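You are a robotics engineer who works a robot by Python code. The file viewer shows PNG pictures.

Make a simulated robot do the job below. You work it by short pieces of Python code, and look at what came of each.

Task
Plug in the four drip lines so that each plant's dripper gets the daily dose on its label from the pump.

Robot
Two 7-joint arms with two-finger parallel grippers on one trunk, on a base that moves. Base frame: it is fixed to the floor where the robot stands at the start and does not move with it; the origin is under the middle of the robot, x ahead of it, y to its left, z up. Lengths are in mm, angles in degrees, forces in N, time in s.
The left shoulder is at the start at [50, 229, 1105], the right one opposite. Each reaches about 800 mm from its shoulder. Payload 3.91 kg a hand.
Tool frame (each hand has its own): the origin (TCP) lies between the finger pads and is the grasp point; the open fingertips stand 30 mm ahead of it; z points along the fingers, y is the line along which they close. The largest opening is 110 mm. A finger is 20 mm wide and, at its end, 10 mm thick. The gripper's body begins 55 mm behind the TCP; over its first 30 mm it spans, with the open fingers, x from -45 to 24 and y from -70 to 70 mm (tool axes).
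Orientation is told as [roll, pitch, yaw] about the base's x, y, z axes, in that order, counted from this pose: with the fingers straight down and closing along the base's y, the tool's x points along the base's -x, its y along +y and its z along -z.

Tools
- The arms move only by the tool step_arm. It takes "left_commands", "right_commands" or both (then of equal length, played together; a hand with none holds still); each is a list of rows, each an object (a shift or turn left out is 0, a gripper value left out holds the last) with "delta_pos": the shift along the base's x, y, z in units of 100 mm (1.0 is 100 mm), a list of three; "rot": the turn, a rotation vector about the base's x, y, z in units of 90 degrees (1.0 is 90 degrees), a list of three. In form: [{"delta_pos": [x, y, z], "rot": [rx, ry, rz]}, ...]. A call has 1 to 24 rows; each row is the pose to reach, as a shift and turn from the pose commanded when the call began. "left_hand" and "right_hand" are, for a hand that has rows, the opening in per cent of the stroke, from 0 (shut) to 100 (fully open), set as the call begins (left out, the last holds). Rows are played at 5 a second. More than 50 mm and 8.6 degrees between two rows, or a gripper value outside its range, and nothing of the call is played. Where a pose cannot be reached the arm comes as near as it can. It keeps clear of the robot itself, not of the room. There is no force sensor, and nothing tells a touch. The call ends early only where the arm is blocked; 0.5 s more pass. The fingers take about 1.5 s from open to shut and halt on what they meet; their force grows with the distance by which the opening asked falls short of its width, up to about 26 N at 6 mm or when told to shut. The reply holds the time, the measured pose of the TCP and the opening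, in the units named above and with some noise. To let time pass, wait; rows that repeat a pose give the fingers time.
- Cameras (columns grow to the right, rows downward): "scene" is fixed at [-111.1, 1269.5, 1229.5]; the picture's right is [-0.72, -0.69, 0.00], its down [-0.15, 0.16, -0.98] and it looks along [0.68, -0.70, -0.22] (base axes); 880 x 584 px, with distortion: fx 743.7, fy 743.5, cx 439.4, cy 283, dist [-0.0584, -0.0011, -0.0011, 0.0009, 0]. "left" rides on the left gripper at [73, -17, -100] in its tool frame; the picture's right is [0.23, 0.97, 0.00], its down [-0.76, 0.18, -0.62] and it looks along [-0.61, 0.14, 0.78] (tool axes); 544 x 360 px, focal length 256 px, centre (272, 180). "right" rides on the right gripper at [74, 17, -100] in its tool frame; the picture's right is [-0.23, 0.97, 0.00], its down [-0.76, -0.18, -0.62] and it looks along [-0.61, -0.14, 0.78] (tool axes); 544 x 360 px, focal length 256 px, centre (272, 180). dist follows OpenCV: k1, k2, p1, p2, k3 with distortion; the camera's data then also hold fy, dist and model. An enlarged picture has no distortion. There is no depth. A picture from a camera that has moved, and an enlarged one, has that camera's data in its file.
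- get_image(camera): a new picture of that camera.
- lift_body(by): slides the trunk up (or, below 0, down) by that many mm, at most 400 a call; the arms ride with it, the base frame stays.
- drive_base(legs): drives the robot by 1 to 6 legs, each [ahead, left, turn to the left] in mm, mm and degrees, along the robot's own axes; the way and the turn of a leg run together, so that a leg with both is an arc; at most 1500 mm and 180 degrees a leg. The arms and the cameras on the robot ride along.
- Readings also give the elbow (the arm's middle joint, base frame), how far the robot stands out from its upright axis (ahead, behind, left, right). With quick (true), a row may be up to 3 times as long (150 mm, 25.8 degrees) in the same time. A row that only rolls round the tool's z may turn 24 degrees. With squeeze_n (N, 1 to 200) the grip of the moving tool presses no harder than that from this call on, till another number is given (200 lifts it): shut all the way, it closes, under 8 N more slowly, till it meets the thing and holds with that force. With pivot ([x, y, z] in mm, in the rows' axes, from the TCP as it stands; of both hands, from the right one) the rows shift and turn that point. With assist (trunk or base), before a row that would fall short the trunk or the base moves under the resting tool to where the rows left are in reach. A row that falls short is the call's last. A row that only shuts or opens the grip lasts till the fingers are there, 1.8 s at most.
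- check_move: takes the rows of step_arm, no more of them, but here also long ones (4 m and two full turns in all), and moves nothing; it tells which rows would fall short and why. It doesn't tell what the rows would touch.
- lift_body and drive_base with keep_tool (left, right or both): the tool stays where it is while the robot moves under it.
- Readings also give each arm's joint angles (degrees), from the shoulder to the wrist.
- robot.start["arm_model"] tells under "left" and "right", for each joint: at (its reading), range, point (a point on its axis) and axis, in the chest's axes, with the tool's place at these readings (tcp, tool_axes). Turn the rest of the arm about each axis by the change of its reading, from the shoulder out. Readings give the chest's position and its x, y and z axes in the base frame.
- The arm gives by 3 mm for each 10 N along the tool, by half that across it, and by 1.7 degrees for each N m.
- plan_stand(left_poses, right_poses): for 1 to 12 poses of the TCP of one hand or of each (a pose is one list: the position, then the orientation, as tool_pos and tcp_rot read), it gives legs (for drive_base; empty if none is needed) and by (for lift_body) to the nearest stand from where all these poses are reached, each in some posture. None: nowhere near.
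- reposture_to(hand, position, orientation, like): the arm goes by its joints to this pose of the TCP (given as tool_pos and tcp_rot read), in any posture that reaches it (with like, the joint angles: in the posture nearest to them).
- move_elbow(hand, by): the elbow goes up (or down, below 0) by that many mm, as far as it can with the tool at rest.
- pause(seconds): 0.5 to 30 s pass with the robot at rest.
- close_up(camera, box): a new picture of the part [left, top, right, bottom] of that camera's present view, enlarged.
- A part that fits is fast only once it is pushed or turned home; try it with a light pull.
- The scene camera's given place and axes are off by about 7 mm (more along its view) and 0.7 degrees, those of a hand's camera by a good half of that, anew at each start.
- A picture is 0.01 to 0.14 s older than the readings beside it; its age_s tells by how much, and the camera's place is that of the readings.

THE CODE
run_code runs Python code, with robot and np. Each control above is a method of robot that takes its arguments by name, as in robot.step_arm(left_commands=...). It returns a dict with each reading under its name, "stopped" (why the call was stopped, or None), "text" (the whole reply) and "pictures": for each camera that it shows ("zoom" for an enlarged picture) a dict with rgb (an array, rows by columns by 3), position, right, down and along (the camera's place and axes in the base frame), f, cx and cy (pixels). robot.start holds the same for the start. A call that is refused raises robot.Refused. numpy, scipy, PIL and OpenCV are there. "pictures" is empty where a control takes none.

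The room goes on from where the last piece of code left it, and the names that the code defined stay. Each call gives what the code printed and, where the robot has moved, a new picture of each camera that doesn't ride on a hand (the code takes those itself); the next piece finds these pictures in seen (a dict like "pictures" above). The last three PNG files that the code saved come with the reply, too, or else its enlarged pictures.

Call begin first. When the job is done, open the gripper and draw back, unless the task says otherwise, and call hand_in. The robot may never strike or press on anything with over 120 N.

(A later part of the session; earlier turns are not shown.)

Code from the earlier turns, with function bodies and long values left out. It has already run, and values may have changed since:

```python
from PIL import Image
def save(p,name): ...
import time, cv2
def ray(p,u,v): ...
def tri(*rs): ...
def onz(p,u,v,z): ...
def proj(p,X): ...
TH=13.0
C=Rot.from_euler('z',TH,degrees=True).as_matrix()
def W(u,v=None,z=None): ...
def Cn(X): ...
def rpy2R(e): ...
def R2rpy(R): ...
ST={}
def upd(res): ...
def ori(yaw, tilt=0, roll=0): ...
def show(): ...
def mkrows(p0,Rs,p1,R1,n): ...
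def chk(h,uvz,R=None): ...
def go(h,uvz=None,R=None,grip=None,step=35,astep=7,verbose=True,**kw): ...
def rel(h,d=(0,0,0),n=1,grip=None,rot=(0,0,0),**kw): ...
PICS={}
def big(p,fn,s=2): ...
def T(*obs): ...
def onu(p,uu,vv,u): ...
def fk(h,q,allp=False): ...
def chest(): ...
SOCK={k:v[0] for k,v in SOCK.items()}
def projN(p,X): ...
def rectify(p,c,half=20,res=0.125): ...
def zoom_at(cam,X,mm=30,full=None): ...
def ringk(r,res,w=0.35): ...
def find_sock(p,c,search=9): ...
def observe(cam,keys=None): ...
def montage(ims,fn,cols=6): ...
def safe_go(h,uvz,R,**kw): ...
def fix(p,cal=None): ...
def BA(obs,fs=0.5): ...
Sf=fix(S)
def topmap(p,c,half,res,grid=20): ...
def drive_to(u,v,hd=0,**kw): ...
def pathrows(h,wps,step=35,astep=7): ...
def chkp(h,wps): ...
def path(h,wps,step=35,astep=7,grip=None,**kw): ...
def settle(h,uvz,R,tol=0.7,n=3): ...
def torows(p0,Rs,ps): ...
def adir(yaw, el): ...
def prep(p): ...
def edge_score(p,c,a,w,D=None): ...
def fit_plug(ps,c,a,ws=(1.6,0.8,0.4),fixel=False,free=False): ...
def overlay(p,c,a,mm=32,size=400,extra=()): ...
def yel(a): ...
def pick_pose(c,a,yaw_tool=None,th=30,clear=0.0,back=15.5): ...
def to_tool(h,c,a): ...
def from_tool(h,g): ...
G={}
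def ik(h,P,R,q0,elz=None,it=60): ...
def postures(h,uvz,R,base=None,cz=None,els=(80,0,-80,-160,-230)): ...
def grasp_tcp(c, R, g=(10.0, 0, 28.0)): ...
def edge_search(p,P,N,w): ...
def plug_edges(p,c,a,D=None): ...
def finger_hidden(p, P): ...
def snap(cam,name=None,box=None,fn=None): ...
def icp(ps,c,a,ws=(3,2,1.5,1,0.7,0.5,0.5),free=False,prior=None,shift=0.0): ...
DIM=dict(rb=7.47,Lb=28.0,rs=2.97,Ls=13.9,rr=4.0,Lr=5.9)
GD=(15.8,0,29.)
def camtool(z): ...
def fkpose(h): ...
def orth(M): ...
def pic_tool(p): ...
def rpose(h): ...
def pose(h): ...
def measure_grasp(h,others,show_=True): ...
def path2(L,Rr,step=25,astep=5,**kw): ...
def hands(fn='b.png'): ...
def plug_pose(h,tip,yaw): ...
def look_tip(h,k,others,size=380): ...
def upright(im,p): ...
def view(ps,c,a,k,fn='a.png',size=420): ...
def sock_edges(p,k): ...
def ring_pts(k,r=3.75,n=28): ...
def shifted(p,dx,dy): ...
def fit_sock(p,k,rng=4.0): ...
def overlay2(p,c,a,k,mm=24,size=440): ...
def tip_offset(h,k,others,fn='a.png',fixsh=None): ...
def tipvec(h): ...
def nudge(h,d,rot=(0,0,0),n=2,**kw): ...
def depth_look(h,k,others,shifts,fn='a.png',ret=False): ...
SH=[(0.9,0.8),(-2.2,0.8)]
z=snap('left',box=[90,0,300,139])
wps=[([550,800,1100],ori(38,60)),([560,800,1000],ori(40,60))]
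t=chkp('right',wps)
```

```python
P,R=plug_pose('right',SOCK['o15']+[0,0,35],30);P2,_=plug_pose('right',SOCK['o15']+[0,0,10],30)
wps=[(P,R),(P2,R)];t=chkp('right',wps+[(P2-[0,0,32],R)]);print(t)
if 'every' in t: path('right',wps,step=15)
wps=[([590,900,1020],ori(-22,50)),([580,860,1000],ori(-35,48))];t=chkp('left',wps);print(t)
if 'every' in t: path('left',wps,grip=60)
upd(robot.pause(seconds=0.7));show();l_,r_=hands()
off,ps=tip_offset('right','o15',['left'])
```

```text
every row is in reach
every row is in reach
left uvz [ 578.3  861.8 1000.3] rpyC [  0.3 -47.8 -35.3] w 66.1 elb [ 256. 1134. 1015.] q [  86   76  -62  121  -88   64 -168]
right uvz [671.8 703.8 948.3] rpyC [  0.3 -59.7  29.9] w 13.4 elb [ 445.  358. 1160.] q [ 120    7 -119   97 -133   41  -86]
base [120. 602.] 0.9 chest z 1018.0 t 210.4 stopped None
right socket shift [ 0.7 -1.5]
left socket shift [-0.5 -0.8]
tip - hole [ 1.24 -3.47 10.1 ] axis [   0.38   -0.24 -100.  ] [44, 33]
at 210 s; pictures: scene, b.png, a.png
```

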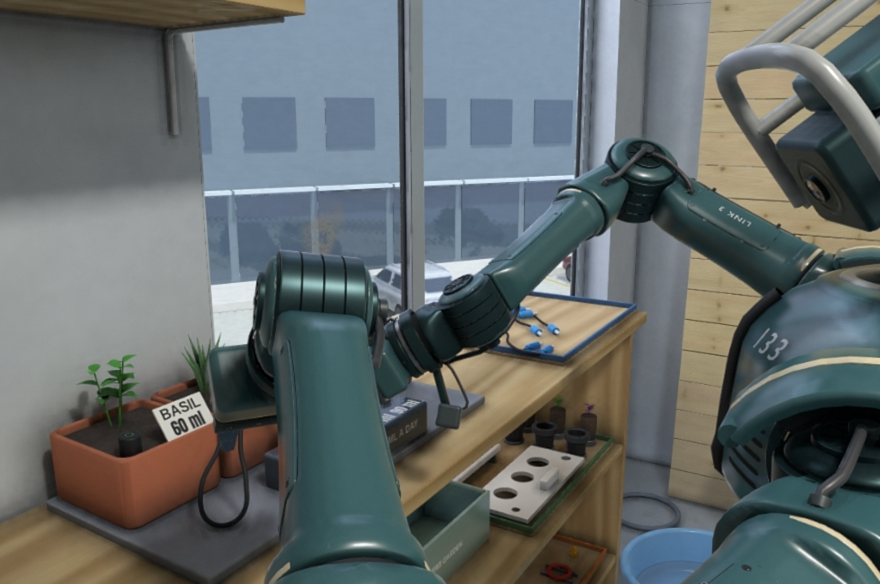

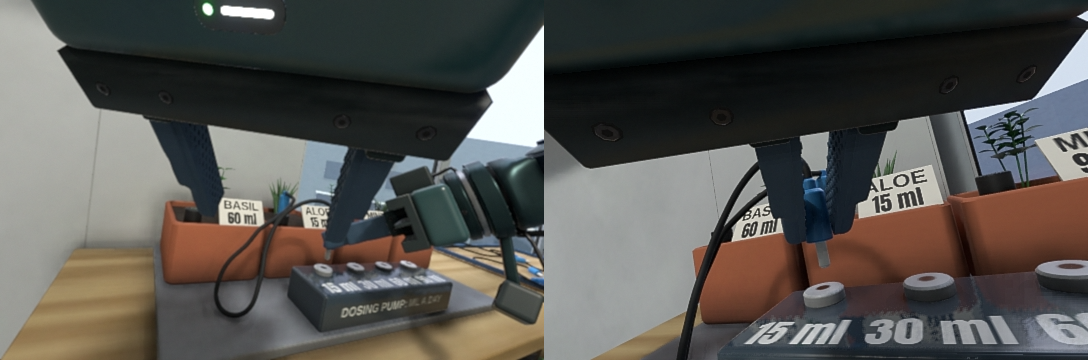

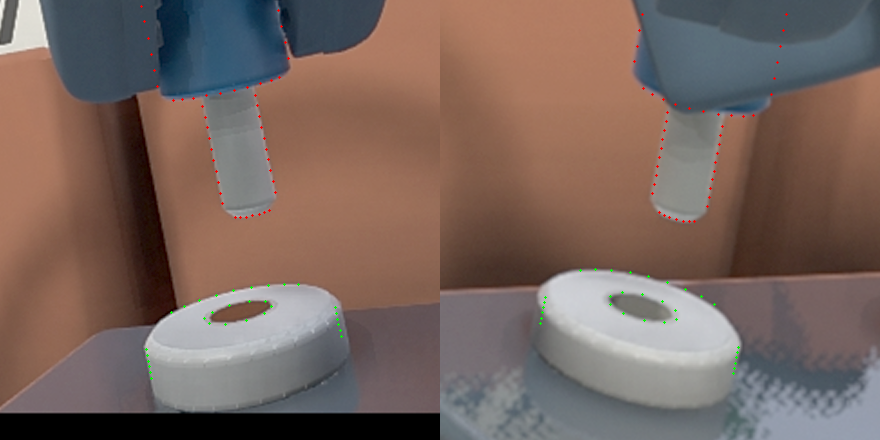

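```python
rel('left',grip=100)
def tip_offset(h,k,others,fn='a.png'):
    global SH
    c,a=from_tool(h,G[h]);ps=[];SH=[]
    for o in [h]+list(others):
        z=zoom_at(o,SOCK[k]+[0,0,19],mm=38,full=Sf if o=='scene' else None)
        if z is None: continue
        q,sh=fit_sock(fix(z),k);SH.append(sh);ps.append(q)
    c,a,ql=icp(ps,c,a,ws=(3.5,3,2,1.5,1,0.7,0.5,0.5),prior=lambda cc,aa:(aa-from_tool(h,G[h])[1])/0.02)
    off=c+a*DIM['Ls']-SOCK[k];print('tip - hole',off,'axis',a*100,ql,'shifts',np.round(SH,1).tolist())
    ims=[overlay2(p,c,a,k) for p in ps]
    if fn: montage(ims,fn,len(ps))
    return off,ims
nudge('right',[-off[0],-off[1],3-off[2]],n=3)
off,i0=tip_offset('right','o15',['left'])
if np.hypot(*off[:2])<0.9:
    nudge('right',[-off[0],-off[1],-off[2]-8],n=6);i1=depth_look('right','o15',['left'],SH,ret=True);montage(i0+i1,'a.png',4)
```

```text
tip - hole [-0.07  0.64  3.59] axis [  -0.01    0.05 -100.  ] [45, 32] shifts [[1.7, -1.4], [-0.5, -0.9]]
shoulder - socket top [0.12 0.09 9.19] axis [  1.01   0.09 -99.99] [26, 20] tcp [671.46 708.41 933.98] w 13.4
at 215 s; pictures: scene, a.png
```

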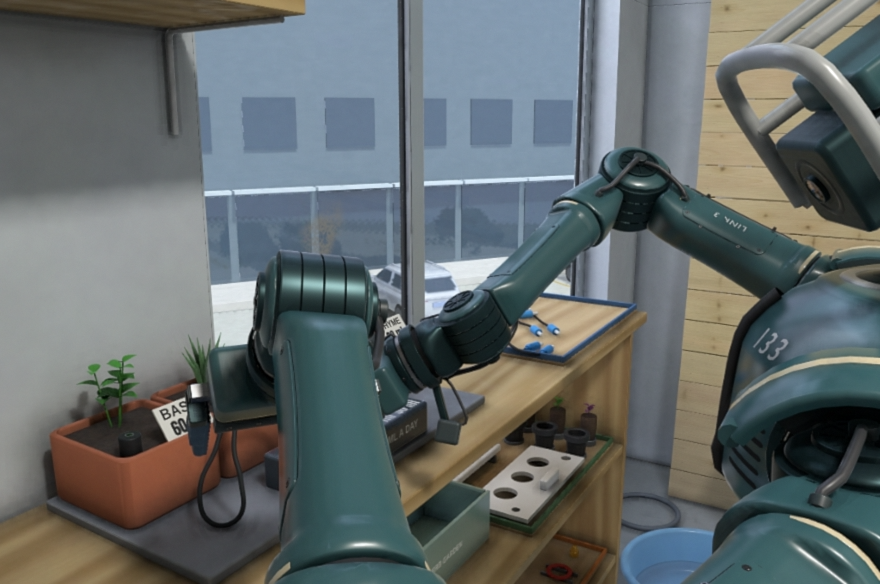

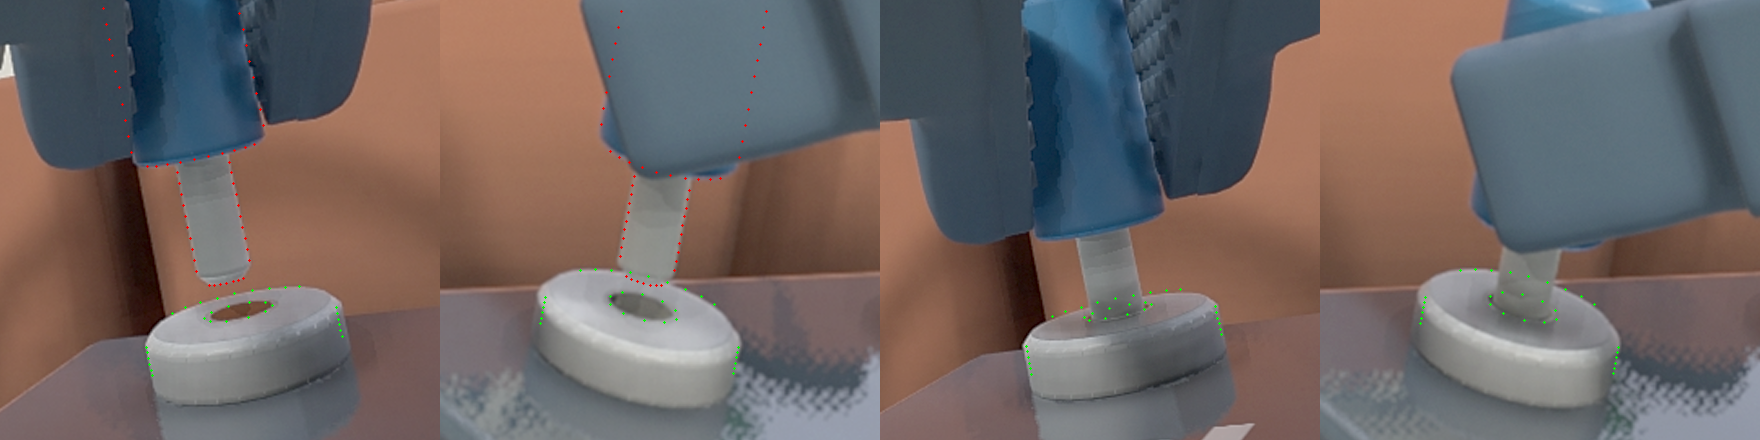

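```python
nudge('right',[0.2,0.1,-8],n=5);i1=depth_look('right','o15',['left'],SH,ret=True)
nudge('right',[0.4,0.2,-4],n=3);i2=depth_look('right','o15',['left'],SH,ret=True);montage(i1+i2,'a.png',4)
```

```text
shoulder - socket top [1.28 0.25 3.92] axis [  -0.04    0.9  -100.  ] [23, 18] tcp [670.81 707.44 928.  ] w 13.3
shoulder - socket top [ 2.91 -0.89  0.28] axis [  6.52  -4.04 -99.71] [13, 16] tcp [671.26 707.56 923.66] w 13.3
at 218 s; pictures: scene, a.png
```

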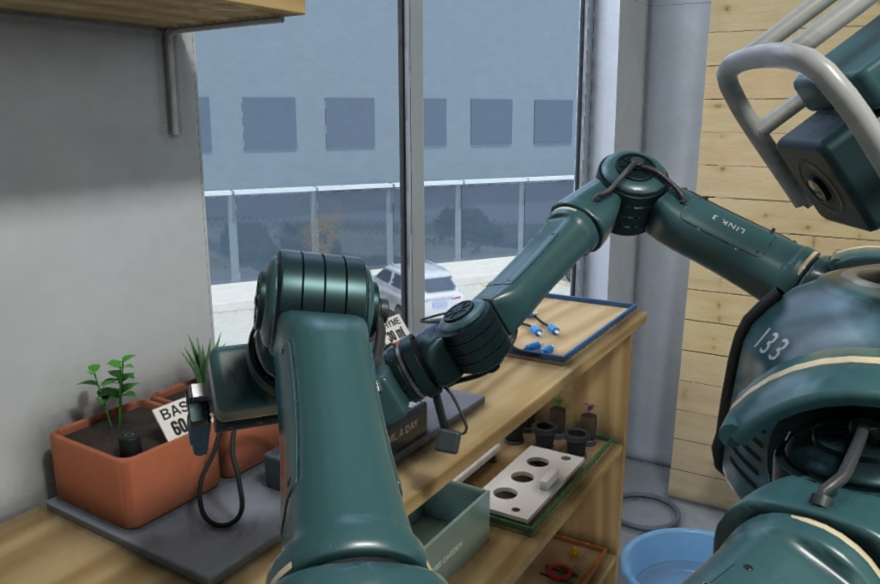

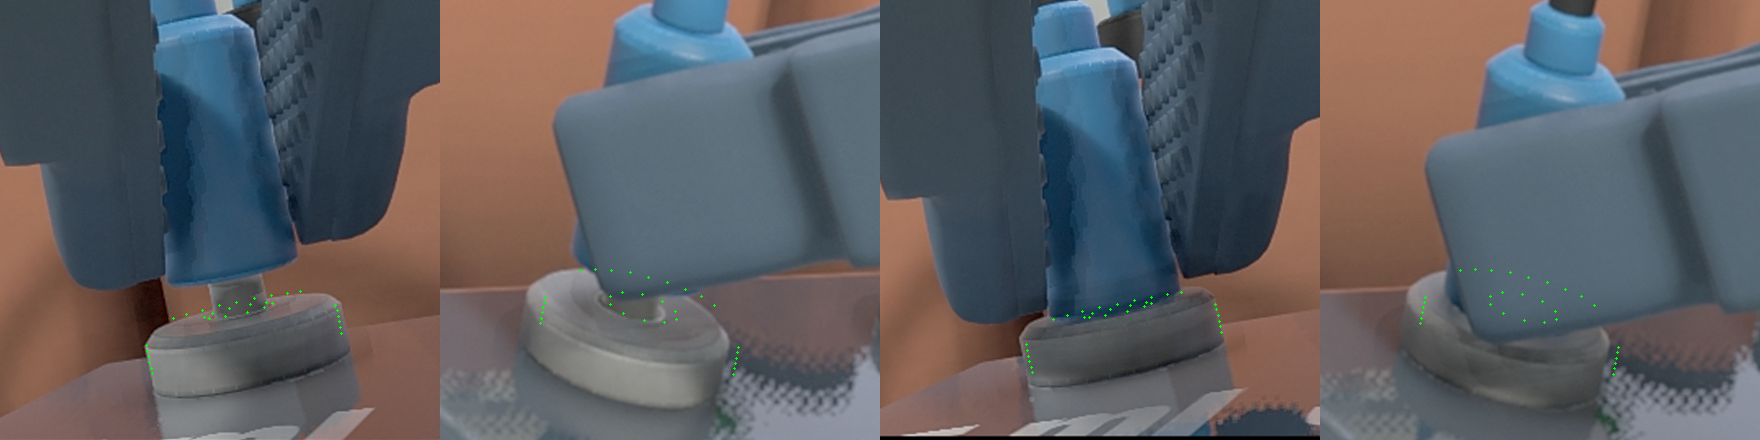

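```python
nudge('right',[-0.4,-0.2,5.8],n=4)
nudge('right',[0,0,2.2],n=2);i1=depth_look('right','o15',['left'],SH,ret=True)
nudge('right',[0,0,-2.7],n=2)
rel('right',grip=21);upd(robot.pause(seconds=0.5))
rel('right',-adir(30,0)*50+[0,0,10],n=5);upd(robot.pause(seconds=0.5))
def seat_look(k,cams_):
    ims=[]
    for o in cams_:
        z=zoom_at(o,SOCK[k]+[0,0,12],mm=30,full=Sf if o=='scene' else None)
        if z is None: continue
        z=fix(z);m=proj(z,W(SOCK[k]+[0,0,12]));s=z['f']/((W(SOCK[k])-z['position'])@z['along']);size=440;kk=size/(60*s)
        im=cv2.warpAffine(z['rgb'],np.array([[kk,0,size/2-kk*m[0]],[0,kk,size/2-kk*m[1]]]),(size,size),flags=cv2.INTER_CUBIC)
        im=upright((255*(im/255.)**0.75).astype('uint8'),z);cv2.putText(im,k,(4,20),0,0.7,(255,255,0),2);ims.append(im)
    return ims
montage(i1[:1]+seat_look('o15',['right','left'])+seat_look('aloe',['left']),'a.png',4);l_,r_=hands();show()
```

```text
shoulder - socket top [-2.48 -0.08  0.57] axis [ -4.39   2.32 -99.88] [15, 14] tcp [669.49 707.67 924.54] w 13.4
left uvz [ 578.5  861.7 1000.1] rpyC [  0.2 -47.8 -35.3] w 110.2 elb [ 253. 1134. 1022.] q [  86   76  -63  121  -88   63 -168]
right uvz [626.6 684.  934.1] rpyC [  0.2 -59.4  29.6] w 23.7 elb [ 443.  333. 1164.] q [ 120   12 -118  110 -139   48  -78]
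base [120. 602.] 0.9 chest z 1017.1 t 225.3 stopped None
at 225 s; pictures: scene, a.png, b.png
```

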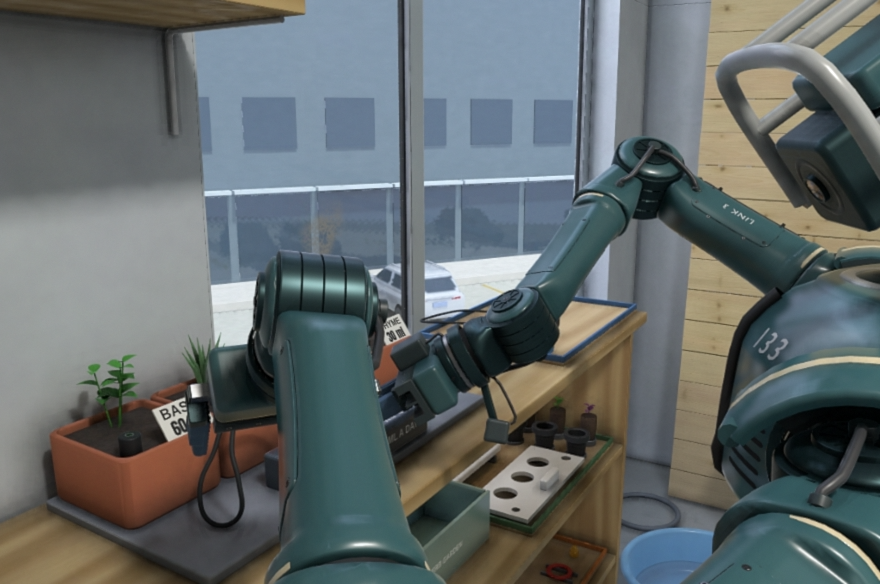

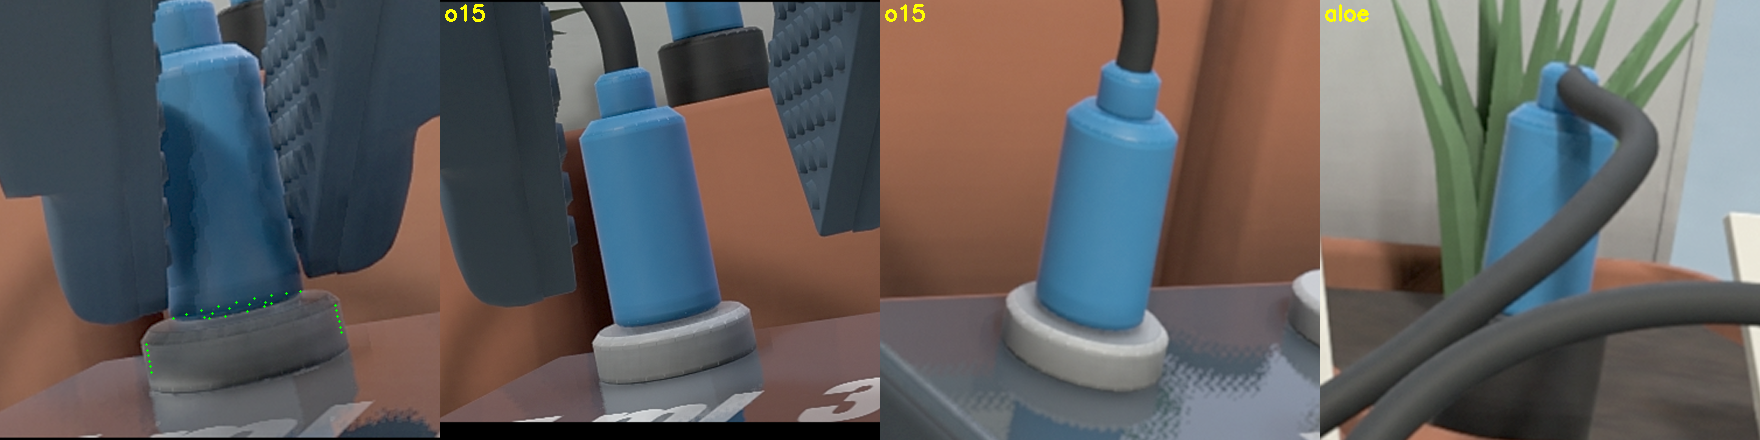

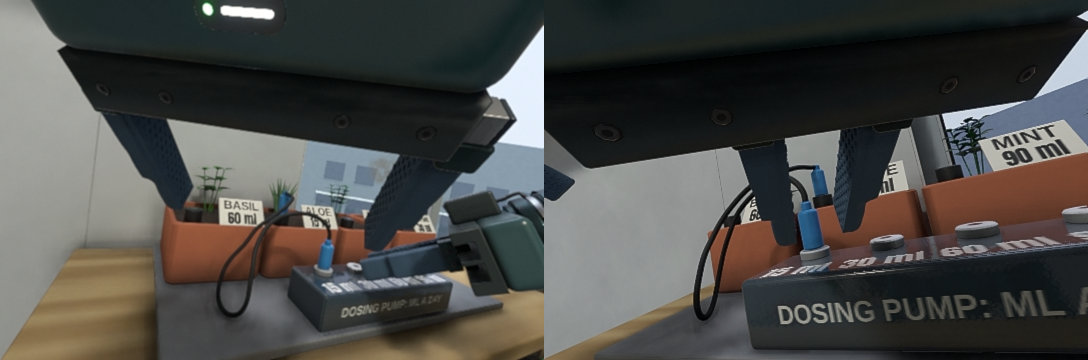

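```python
wps=[([560,600,1000],ori(25,50)),([520,420,1050],ori(0,0))];t=chkp('right',wps);print(t)
if 'every' in t: path('right',wps,grip=100)
wps=[([560,840,1050],ori(-10,35)),([540,780,1080],ori(20,10))];t=chkp('left',wps);print(t)
if 'every' in t: path('left',wps)
upd(robot.lift_body(by=100))
drive_to(120,250)
wps=[([480,60,1150],ori(-120,0))];t=chkp('right',wps);print(t)
if 'every' in t: path('right',wps)
show();r_=fix(snap('right'));big(r_,'a.png')
print('panel foot',Cn(onz(Sf,672,497,0)),Cn(onz(Sf,780,523,0)))
```

```text
every row is in reach
every row is in reach
every row is in reach
left uvz [ 542.1  427.1 1180.1] rpyC [  0.3 -10.1  19.8] w 110.2 elb [ 379.  659. 1259.] q [124  38 -86  97 -70 108 -99]
right uvz [ 480.5   60.1 1151.1] rpyC [   0.3    0.1 -120.1] w 110.0 elb [ 303. -183. 1309.] q [ 150   45 -119  110  -48   93   -4]
base [117. 254.] 0.9 chest z 1114.4 t 240.3 stopped None
panel foot [  680.59 -1055.34     0.  ] [  340.89 -1054.16     0.  ]
at 240 s; pictures: scene, a.png
```

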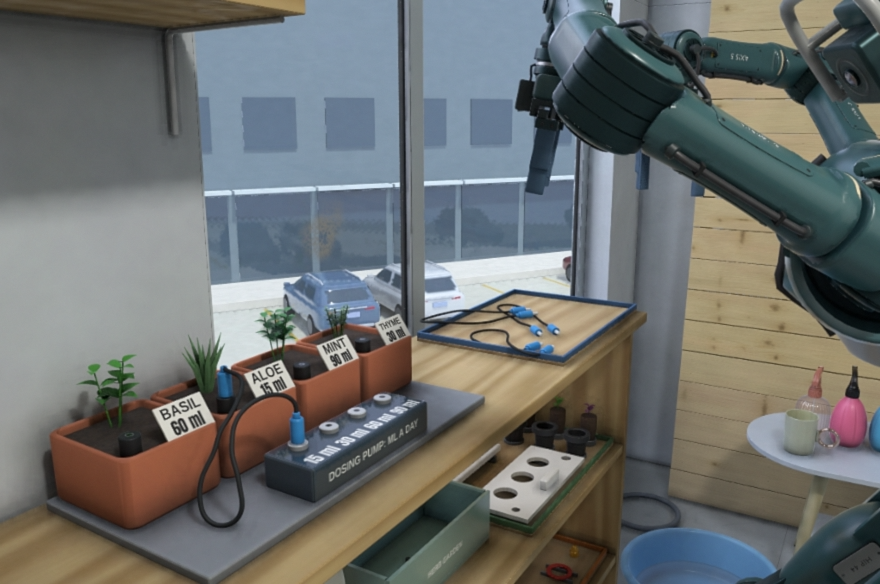

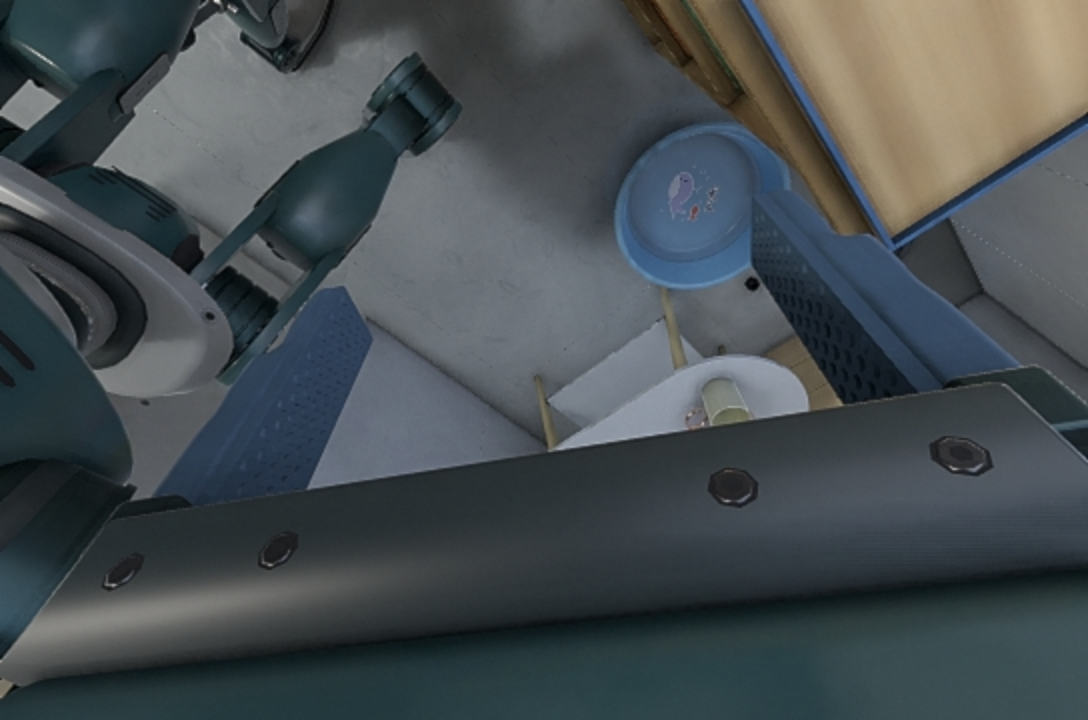

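```python
for nm,uv,z in(('foot',(460,108),60),('foot',(415,55),60),('foot',(372,100),60),('foot',(415,152),60),('knee',(330,200),300),('basin',(615,215),130),('basin',(640,160),130),('basin',(700,124),130),('basin',(680,290),130),('wall',(365,317),0),('wall',(540,445),0),('foot2',(290,70),60)):
    print(nm,Cn(onz(r_,uv[0]/2,uv[1]/2,z)).round(0))
print(ST['stands out'])
t2f=fix(PICS['t2']);print('mullion',onu(t2f,485/2,440/2,930),onu(t2f,533/2,440/2,930))
print('mullion tri',T((t2f,484/2,430/2),(fix(PICS['t3']),487/2,410/2)))
# window frame: bottom of the glass seen in the scene and in the hand view
for base in((200,100,-25),(230,60,-20),(230,120,-30)):
    print(base);postures('left',[781,-35,877],ori(53,-30),base=base,cz=1110,els=(100,40,-40))
```

```text
foot [212.  43.  60.]
foot [222. 169.  60.]
foot [ 90. 181.  60.]
foot [70. 53. 60.]
knee [-24. 122. 300.]
basin [ 315. -342.  130.]
basin [ 430. -283.  130.]
basin [ 562. -309.  130.]
basin [ 310. -609.  130.]
wall [-435. -136.    0.]
wall [-449. -888.    0.]
foot2 [ 15. 329.  60.]
[463.0, 295.0, 467.0, 507.0]
mullion [930.    -8.78 855.48] [930.    41.33 855.52]
mullion tri (array([893.6,  -4.7, 875.3]), [0.0, 0.0])
(200, 100, -25)
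  el 100 none
  el 40 [ 100   20 -130   56  -27   63  -90] margin 16 j 3 elbow [ 648.  247. 1150.]
  el -40 [ 82  26 -88  56 -66  77 -77] margin 38 j 6 elbow [ 650.  274. 1070.]
(230, 60, -20)
  el 100 [ 112    9 -158   66    6   57 -108] margin -10 j 3 elbow [ 643.  195. 1210.]
  el 40 [ 100   23 -124   66  -35   61  -86] margin 22 j 3 elbow [ 663.  260. 1150.]
  el -40 [ 82  28 -88  66 -67  75 -74] margin 39 j 6 elbow [ 662.  283. 1070.]
(230, 120, -30)
  el 100 [ 113   18 -153   71   -3   51  -99] margin -6 j 3 elbow [ 675.  229. 1210.]
  el 40 [ 101   31 -123   71  -39   58  -79] margin 23 j 3 elbow [ 696.  282. 1150.]
  el -40 [ 81  35 -88  71 -68  72 -67] margin 43 j 6 elbow [ 696.  304. 1070.]
at 240 s; pictures: none, as the robot has not moved
```

```python
def onv(p,uu,vv,v):
    o,d=ray(p,uu,vv);o=Cn(o);d=Cn(d);return o+d*(v-o[1])/d[1]
print(onv(Sf,407,200,41),onv(Sf,423,200,-8),onv(Sf,399,200,41))
print('wall/window edge',onu(Sf,203,200,905),onu(Sf,203,200,930))
wps=[([600,60,1080],ori(-90,0))];t=chkp('right',wps);print(t)
if 'every' in t: path('right',wps)
wps=[([640,40,1060],ori(0,15))];t=chkp('right',wps);print(t)
if 'every' in t: path('right',wps)
r2=fix(snap('right'));big(r2,'a.png');show()
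```

```text
[ 997.39   41.   1078.05] [ 990.95   -8.   1073.77] [1016.57   41.   1077.06]
wall/window edge [ 905.    636.35 1139.31] [ 930.    614.57 1135.98]
every row is in reach
every row is in reach
left uvz [ 542.3  426.8 1179.9] rpyC [  0.3 -10.1  19.8] w 110.2 elb [ 379.  659. 1259.] q [124  38 -86  97 -70 108 -99]
right uvz [ 640.3   39.4 1061.6] rpyC [  0.2 -15.   -0.1] w 110.0 elb [ 378. -174. 1236.] q [ 122   44 -111   96  -79   80 -130]
base [117. 254.] 0.9 chest z 1114.5 t 244.7 stopped None
at 245 s; pictures: scene, a.png
```

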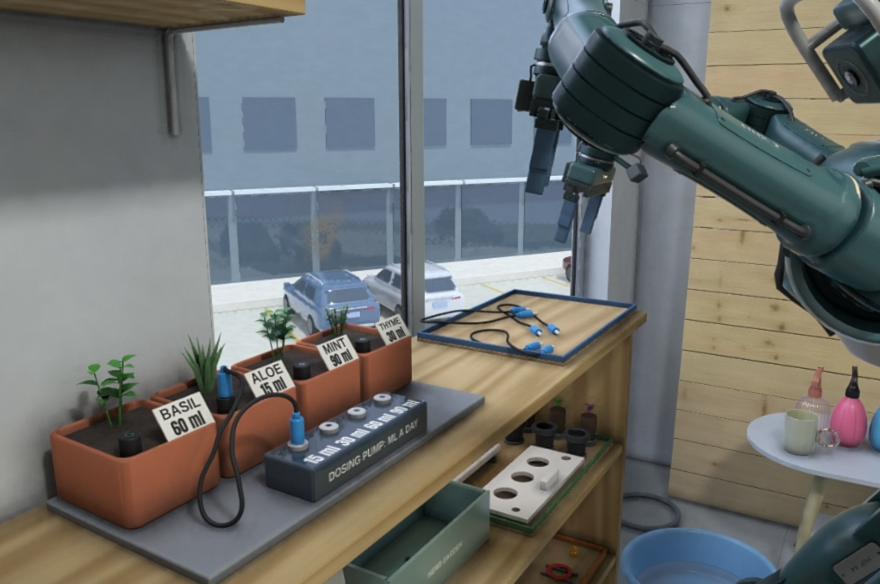

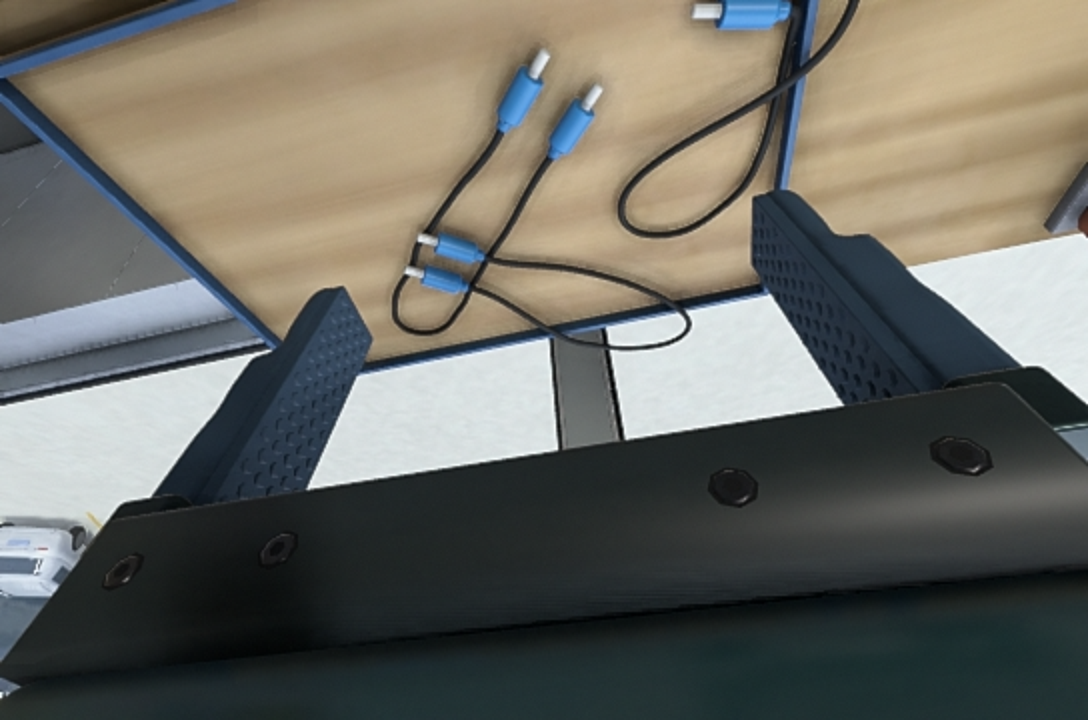

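```python
def locate(c,a,cams_,**kw):
    ps=[]
    for o in cams_:
        z=zoom_at(o,np.array(c)-np.array(a)*10,mm=36,full=Sf if o=='scene' else None)
        if z is not None: ps.append(fix(z))
    c,a,ql=icp(ps,c,a,**kw);print('plug',c,yel(a),ql);return c,a,[overlay(p,c,a,size=360) for p in ps]
cC,aC,ims=locate(np.array([774.3,-44.4,854.5])+adir(-127,0)*14,adir(-127,0),['right','scene'],shift=1.0)
drive_to(205,100,-25);show()
P,Rp=pick_pose(cC,aC,back=17.5);P[2]=876.7;print(P)
wps=[(P+[-30,30,180],ori(45,-10)),(P+[0,0,50],Rp)];t=chkp('left',wps+[(P,Rp)]);print(t)
if 'every' in t:
    path('left',wps,grip=23);upd(robot.pause(seconds=0.5));show()
    cC,aC,i2=locate(cC,aC,['left'],prior=lambda c,a:np.array([(c[2]-854)/0.5]));ims+=i2
montage(ims,'a.png',3)
```

```text
shifts [[-0.3, 0.5], [0.0, 0.9]]
plug [766.04 -53.87 854.85] [-129.5    0.8] [77, 54]
left uvz [ 663.5   66.4 1180.8] rpyC [  0.3 -10.   -6.2] w 110.2 elb [ 616.  351. 1258.] q [124  38 -86  97 -70 108 -99]
right uvz [ 580.7 -324.5 1060.9] rpyC [  0.2 -15.2 -26.4] w 110.0 elb [ 251. -401. 1238.] q [ 122   44 -111   96  -79   80 -130]
base [208.  97.] -25.0 chest z 1115.6 t 248.2 stopped None
[783.95 -32.13 876.7 ]
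every row is in reach
left uvz [784.  -29.8 925.1] rpyC [-0.1 29.8 50.3] w 25.4 elb [ 658.  283. 1109.] q [ 89  29 -94  60 -59  78 -78]
right uvz [ 580.4 -325.  1060.8] rpyC [  0.2 -15.2 -26.4] w 110.0 elb [ 252. -403. 1236.] q [ 122   44 -111   96  -79   80 -130]
base [208.  97.] -25.0 chest z 1115.9 t 251.7 stopped None
plug [765.   -53.65 853.85] [-129.3    2.8] [70]
at 252 s; pictures: scene, a.png
```

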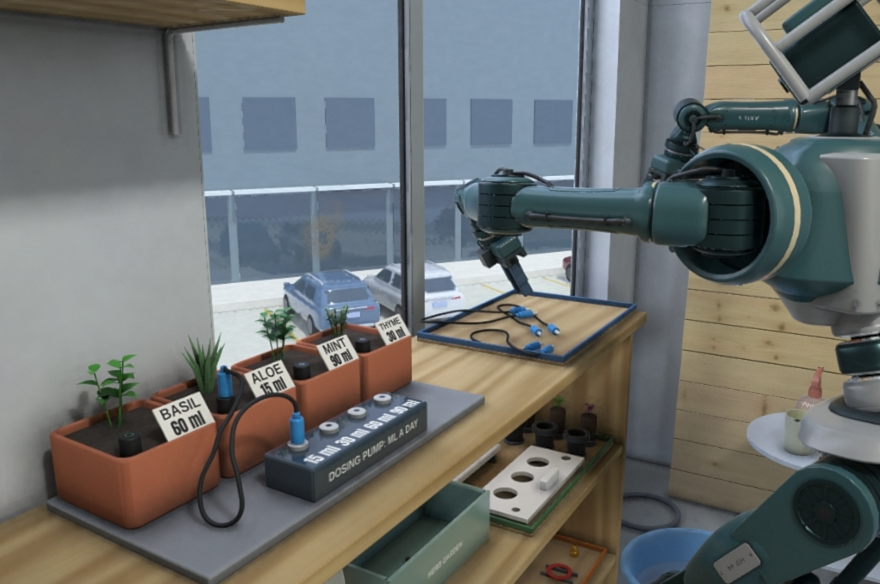

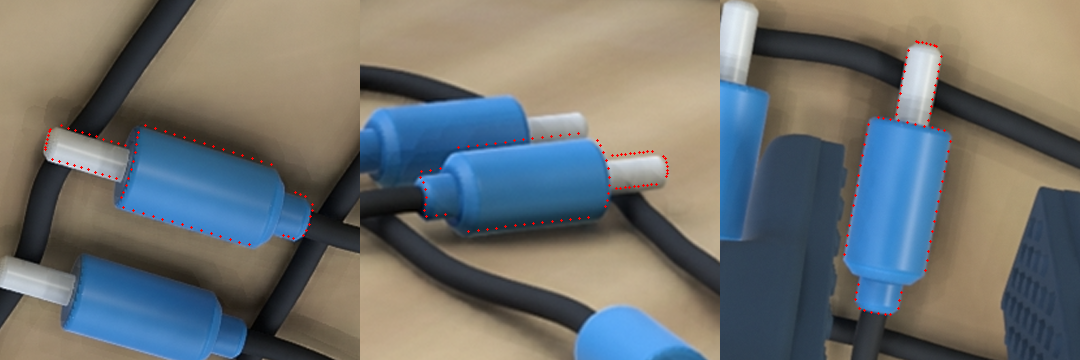

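```python
def do_pick(h,c,a,back=17.5,z=876.5,th=30):
    P,Rp=pick_pose(c,a,back=back,th=th);P[2]=z
    go(h,P+[0,0,14],Rp,step=12);upd(robot.pause(seconds=0.5))
    c,a,i1=locate(c,a,[h],prior=lambda cc,aa:np.array([(cc[2]-c[2])/0.5]))
    P,_=pick_pose(c,a,back=back,th=th);P[2]=z
    rel(h,P-Cn(pose(h)[0]),n=4);upd(robot.pause(seconds=0.5))
    c,a,i2=locate(c,a,[h]);g=to_tool(h,c,a);print('before closing',g,Cn(pose(h)[0]))
    if abs(g[0][1])>3: print('not centred');return i1+i2
    rel(h,grip=0);upd(robot.pause(seconds=0.5));G[h]=(g[0]*[1,0,1]+[0,0.7,0],g[1]*[1,0,1]/np.linalg.norm(g[1]*[1,0,1]))
    rel(h,[0,0,30],n=4);upd(robot.pause(seconds=0.5));print('width',ST[h+'_gripper_width'])
    G[h],i3=measure_grasp(h,[]);return i1+i2+i3
ims=do_pick('left',cC,aC);montage(ims,'a.png',3)
```

```text
plug [764.12 -53.8  853.43] [-129.2    3.1] [70]
plug [764.98 -52.99 852.51] [-129.4    1.1] [77]
before closing (array([11.16,  0.74, 36.31]), array([0.88, 0.01, 0.48])) [783.08 -31.92 878.44]
width 13.7
shifts [[-0.0, -0.1]]
left shoulder [10.88  0.66 36.63] axis [87.38  0.46 48.64] tip [23.03  0.73 43.39] angle 60.9 [47]
at 258 s; pictures: scene, a.png
```

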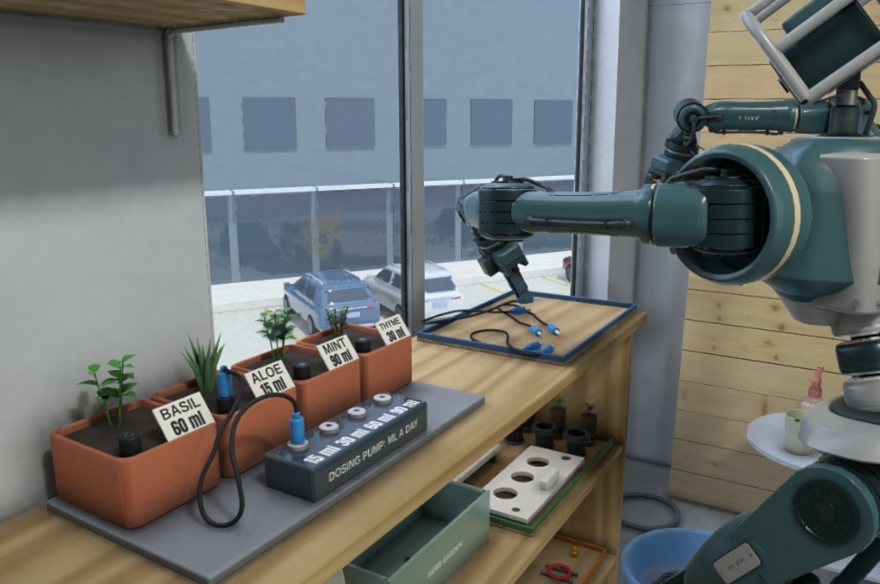

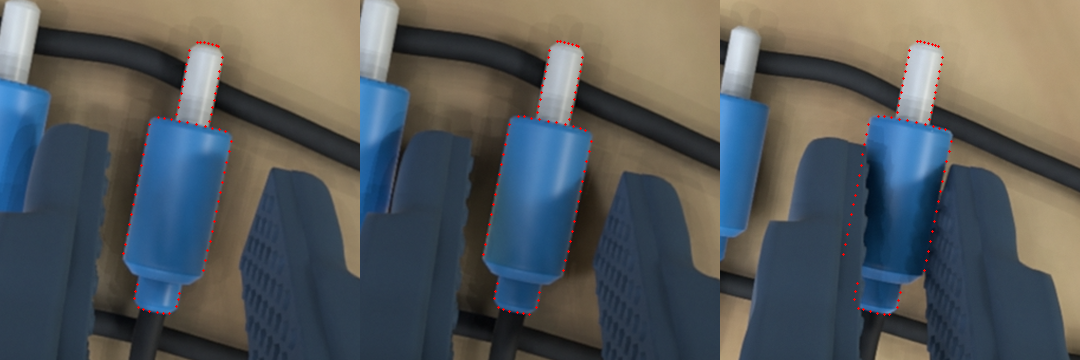

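```python
wps=[([775,-35,1080],ori(45,-18)),([760,-25,1200],ori(20,15)),([720,-10,1320],ori(-20,50)),([690,20,1330],ori(-35,60))];t=chkp('left',wps);print(t)
if 'every' in t:
    path('left',wps[:1],step=15);s1=snap('scene',box=[380,60,700,380],fn='a.png')
    path('left',wps[1:],step=15,astep=4);upd(robot.pause(seconds=4));show();s2=fix(snap('scene',box=[400,150,640,350],fn='b.png'))
```

```text
every row is in reach
left uvz [ 688.9   20.3 1329.6] rpyC [ -0.1 -60.  -35.1] w 13.7 elb [ 578.  389. 1296.] q [ 138   42  -87  104  -95   80 -123]
right uvz [ 580.4 -325.  1060.8] rpyC [  0.2 -15.2 -26.4] w 110.0 elb [ 253. -407. 1236.] q [ 122   44 -111   96  -79   80 -130]
base [208.  97.] -25.0 chest z 1115.6 t 273.0 stopped None
at 273 s; pictures: scene, a.png, b.png
```

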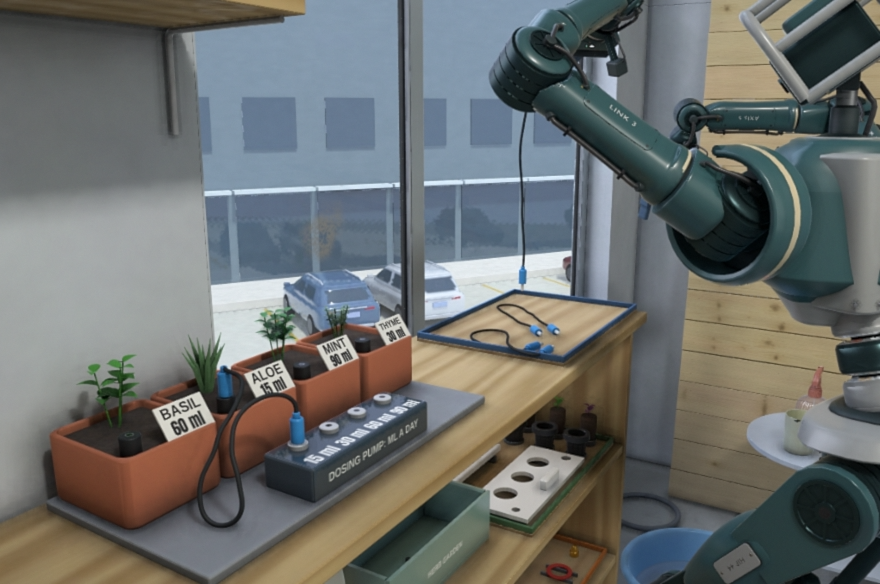

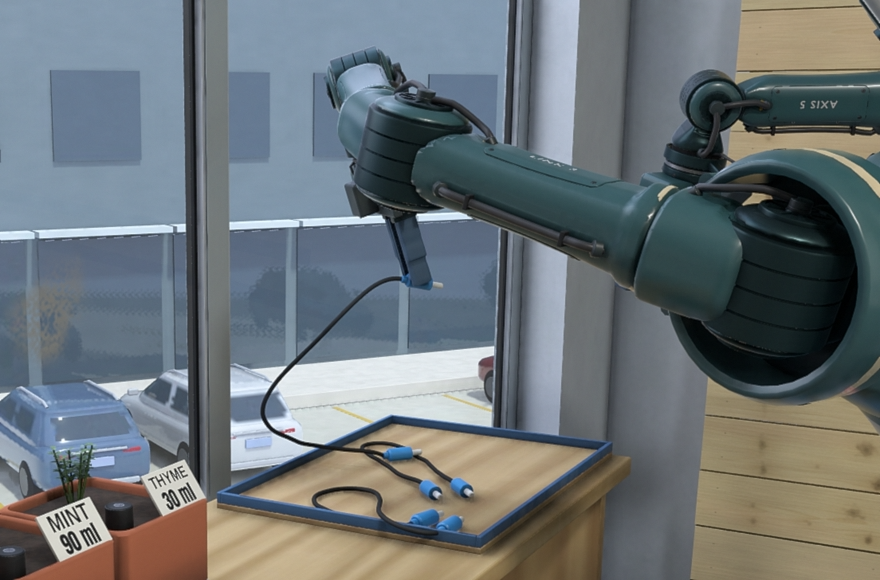

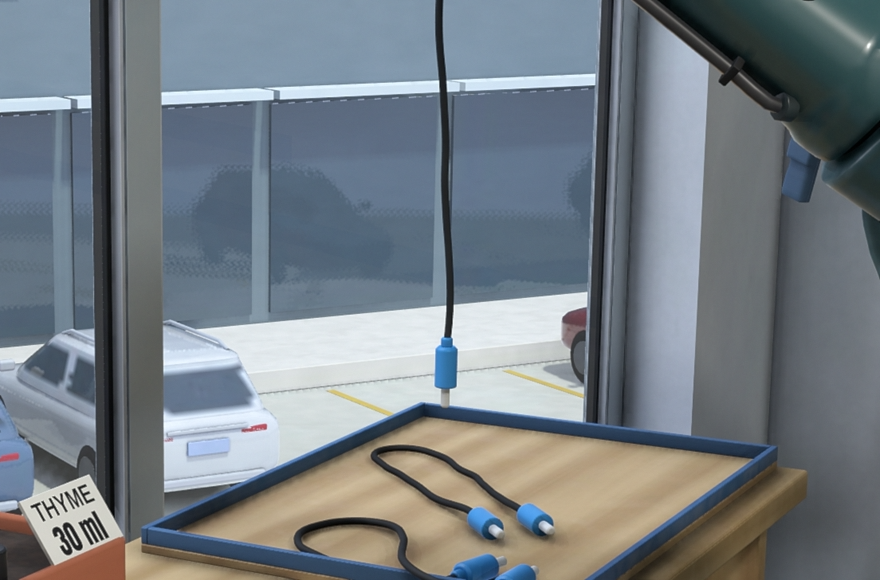

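```python
def ray_search(ps_ref,uv,ph,ur=(690,850)):
    best=None;prep(ph)
    for u in np.arange(ur[0],ur[1],1.0):
        for dz in(-4,-2,0,2,4):
            c=onu(ps_ref,uv[0],uv[1],u)+[0,0,dz];q=proj(ph,W(c))
            if not(10<q[0]<ph['rgb'].shape[1]-10 and 10<q[1]<ph['rgb'].shape[0]-10): continue
            P=c+np.linspace(3,25,8)[:,None]*[0,0,1];U=projN(ph,P@C.T).astype(int)
            U[:,0]=U[:,0].clip(0,ph['rgb'].shape[1]-1);U[:,1]=U[:,1].clip(0,ph['rgb'].shape[0]-1)
            L=ph['lab'][U[:,1],U[:,0]];s=edge_score(ph,c,np.array([0,0,-1.]),1.2)+np.clip(-L[:,2].mean(),0,30)/60
            if best is None or s>best[0]: best=(s,c)
    return best[1]
c0=onu(s2,446,388,770);print(c0)
Rg=ori(20,60);Pg=grasp_tcp(c0,Rg,GD);ap=adir(20,0)
wps=[([600,-200,1020],ori(0,40)),(Pg-ap*100+[0,0,5],Rg)];t=chkp('right',wps+[(Pg,Rg)]);print(t)
if 'every' in t:
    path('right',wps,grip=70);upd(robot.pause(seconds=2));show()
    ph=fix(snap('right',box=[120,20,420,218]));c0=ray_search(s2,(446,388),ph);print(c0)
    c1,a1,ims=locate(c0,np.array([0,0,-1.]),['right','scene'],shift=0.7);montage(ims+[cv2.resize(ph['rgb'][:,92:452],(360,360))],'a.png',3)
```

```text
[770.   -17.59 921.89]
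every row is in reach
left uvz [ 688.9   20.3 1329.6] rpyC [ -0.1 -60.  -35.1] w 13.7 elb [ 578.  389. 1296.] q [ 138   42  -87  104  -95   80 -123]
right uvz [658.3 -58.2 955.3] rpyC [ -0.3 -60.2  20.3] w 76.7 elb [ 357. -368. 1125.] q [  93   27 -106  116 -156   43 -101]
base [208.  97.] -25.0 chest z 1115.5 t 277.8 stopped None
[767.   -11.06 921.48]
shifts [[0.3, 0.2], [0.9, 0.4]]
plug [765.29 -12.08 920.83] [ 54.5 -89.5] [65, 74]
at 278 s; pictures: scene, a.png
```

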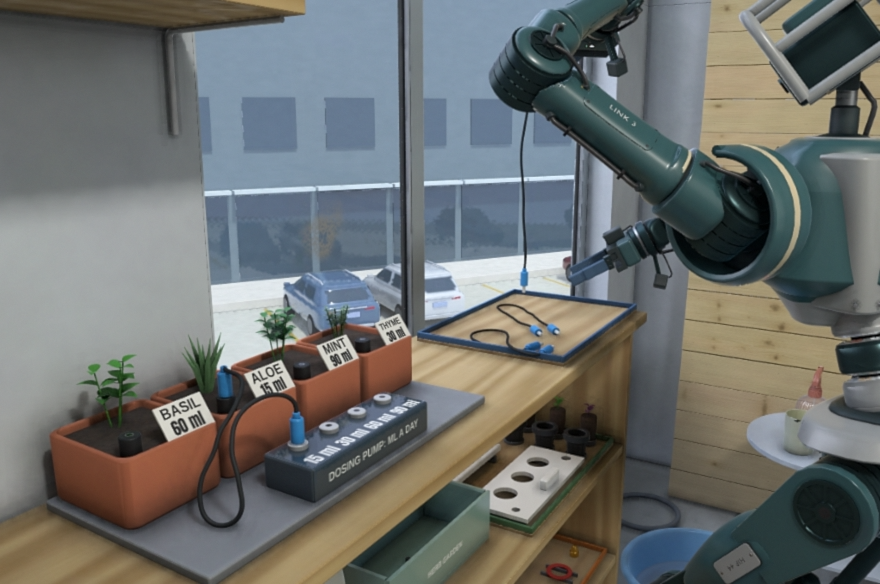

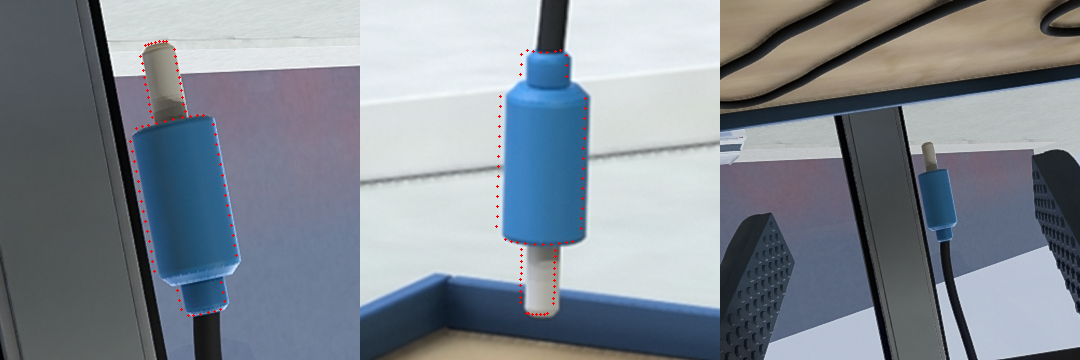

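```python
def relocate(c,a,cams_,rng=8):
    # coarse search in height first: the line may have sagged
    z=fix(zoom_at(cams_[0],c+[0,0,10],mm=42));prep(z);rt=Cn(z['right'])*[1,1,0];rt/=np.linalg.norm(rt)
    best=max(((edge_score(z,c+rt*dx+[0,0,dz],a,0.9),dx,dz) for dx in np.arange(-rng,rng+.1,1) for dz in np.arange(-rng,rng+.1,1)))
    return locate(c+rt*best[1]+[0,0,best[2]],a,cams_,**(dict(shift=0.7) if len(cams_)>1 else {}))
def air_grasp(h,c,Rg,cams_):
    a=np.array([0,0,-1.]);ap=Cn(Rg[:,2])*[1,1,0];ap/=np.linalg.norm(ap)
    go(h,grasp_tcp(c,Rg,GD)-ap*45,Rg,step=20,grip=42);upd(robot.pause(seconds=2))
    c,a,i0=relocate(c,a,cams_)
    rel(h,grasp_tcp(c,Rg,GD)-Cn(pose(h)[0]),n=5);upd(robot.pause(seconds=1.5))
    for it in range(3):
        c,a,i1=relocate(c,a,[h],5);g=to_tool(h,c,a);e=g[0]-(np.array(GD)+[0,0.7,0]);print('in tool',g)
        if np.linalg.norm(e)<2.0: break
        rel(h,Cn(pose(h)[1]@e),n=2);upd(robot.pause(seconds=1))
    if np.linalg.norm(e)>3.5: print('not closed');return i0+i1
    rel(h,grip=19);rel(h,grip=0);upd(robot.pause(seconds=0.5));G[h]=(g[0]*[1,0,1]+[0,0.7,0],g[1]*[1,0,1]/np.linalg.norm(g[1]*[1,0,1]))
    print('width',ST[h+'_gripper_width']);G[h],i2=measure_grasp(h,[]);return i0[:1]+i1+i2
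ims=air_grasp('right',c1,Rg,['right','scene']);montage(ims,'a.png',3);show()
```

```text
shifts [[0.1, -0.1], [0.4, 0.0]]
plug [764.28 -11.02 920.82] [ 16.5 -89.7] [68, 74]
plug [766.84 -12.11 919.68] [-166.3  -88.3] [71]
in tool (array([13.75,  1.59, 31.39]), array([ 0.88, -0.  ,  0.47]))
plug [766.32 -11.5  920.48] [-166.8  -88.4] [71]
in tool (array([16.38,  0.13, 28.9 ]), array([ 0.88, -0.  ,  0.47]))
width 13.5
shifts [[-0.0, 0.0]]
right shoulder [17.45  0.67 26.63] axis [86.62 -0.26 49.97] tip [29.49  0.63 33.58] angle 60.0 [49]
left uvz [ 688.9   20.3 1329.6] rpyC [ -0.1 -60.  -35.1] w 13.7 elb [ 575.  389. 1302.] q [ 139   42  -88  104  -95   79 -123]
right uvz [751.1 -17.5 949.1] rpyC [  0.6 -60.1  19.6] w 13.5 elb [ 415. -297. 1128.] q [  94   11 -107   92 -148   35 -104]
base [208.  97.] -25.0 chest z 1115.7 t 287.4 stopped None
at 287 s; pictures: scene, a.png
```

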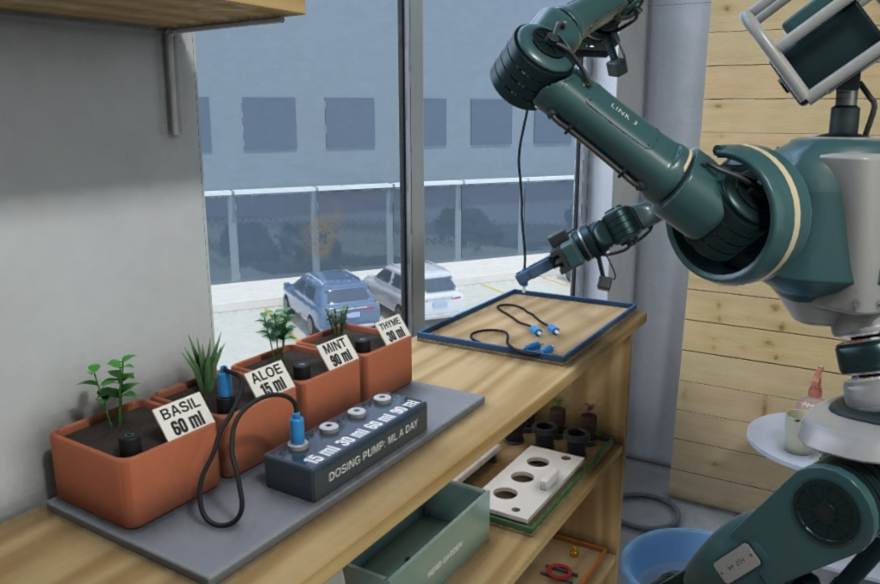

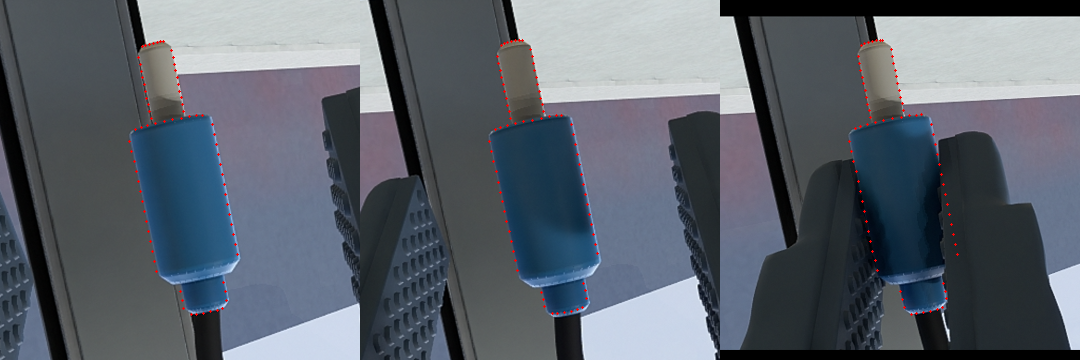

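```python
def relpos(ah,lf,z):
    b=ST['robot x, y, heading'];a_=np.radians(b[2]);return Cn([b[0]+ah*np.cos(a_)-lf*np.sin(a_),b[1]+ah*np.sin(a_)+lf*np.cos(a_),z])
def hd(): return ST['robot x, y, heading'][2]-TH
ok=path2((relpos(520,140,1290),ori(hd()-20,58)),(relpos(560,-40,1130),ori(hd()+35,60)),step=15)
if ok:
    drive_to(130,200,0)
    ok=path2((relpos(520,190,1270),ori(-30,52)),(relpos(540,-10,1160),ori(25,60)),step=15)
    upd(robot.lift_body(by=-90));drive_to(105,575,0);drive_to(125,575,0);show();l_,r_=hands()
```

```text
left uvz [ 643.4  759.8 1178. ] rpyC [  0.1 -52.2 -30. ] w 13.7 elb [ 342. 1034. 1146.] q [ 125   53  -86   98  -82   69 -158]
right uvz [ 661.7  559.5 1070.6] rpyC [ -0.3 -60.3  25.1] w 13.5 elb [ 403.  210. 1192.] q [ 127   29 -107  108 -116   50 -107]
base [129. 573.] -0.1 chest z 1027.3 t 302.6 stopped None
at 303 s; pictures: scene, b.png
```

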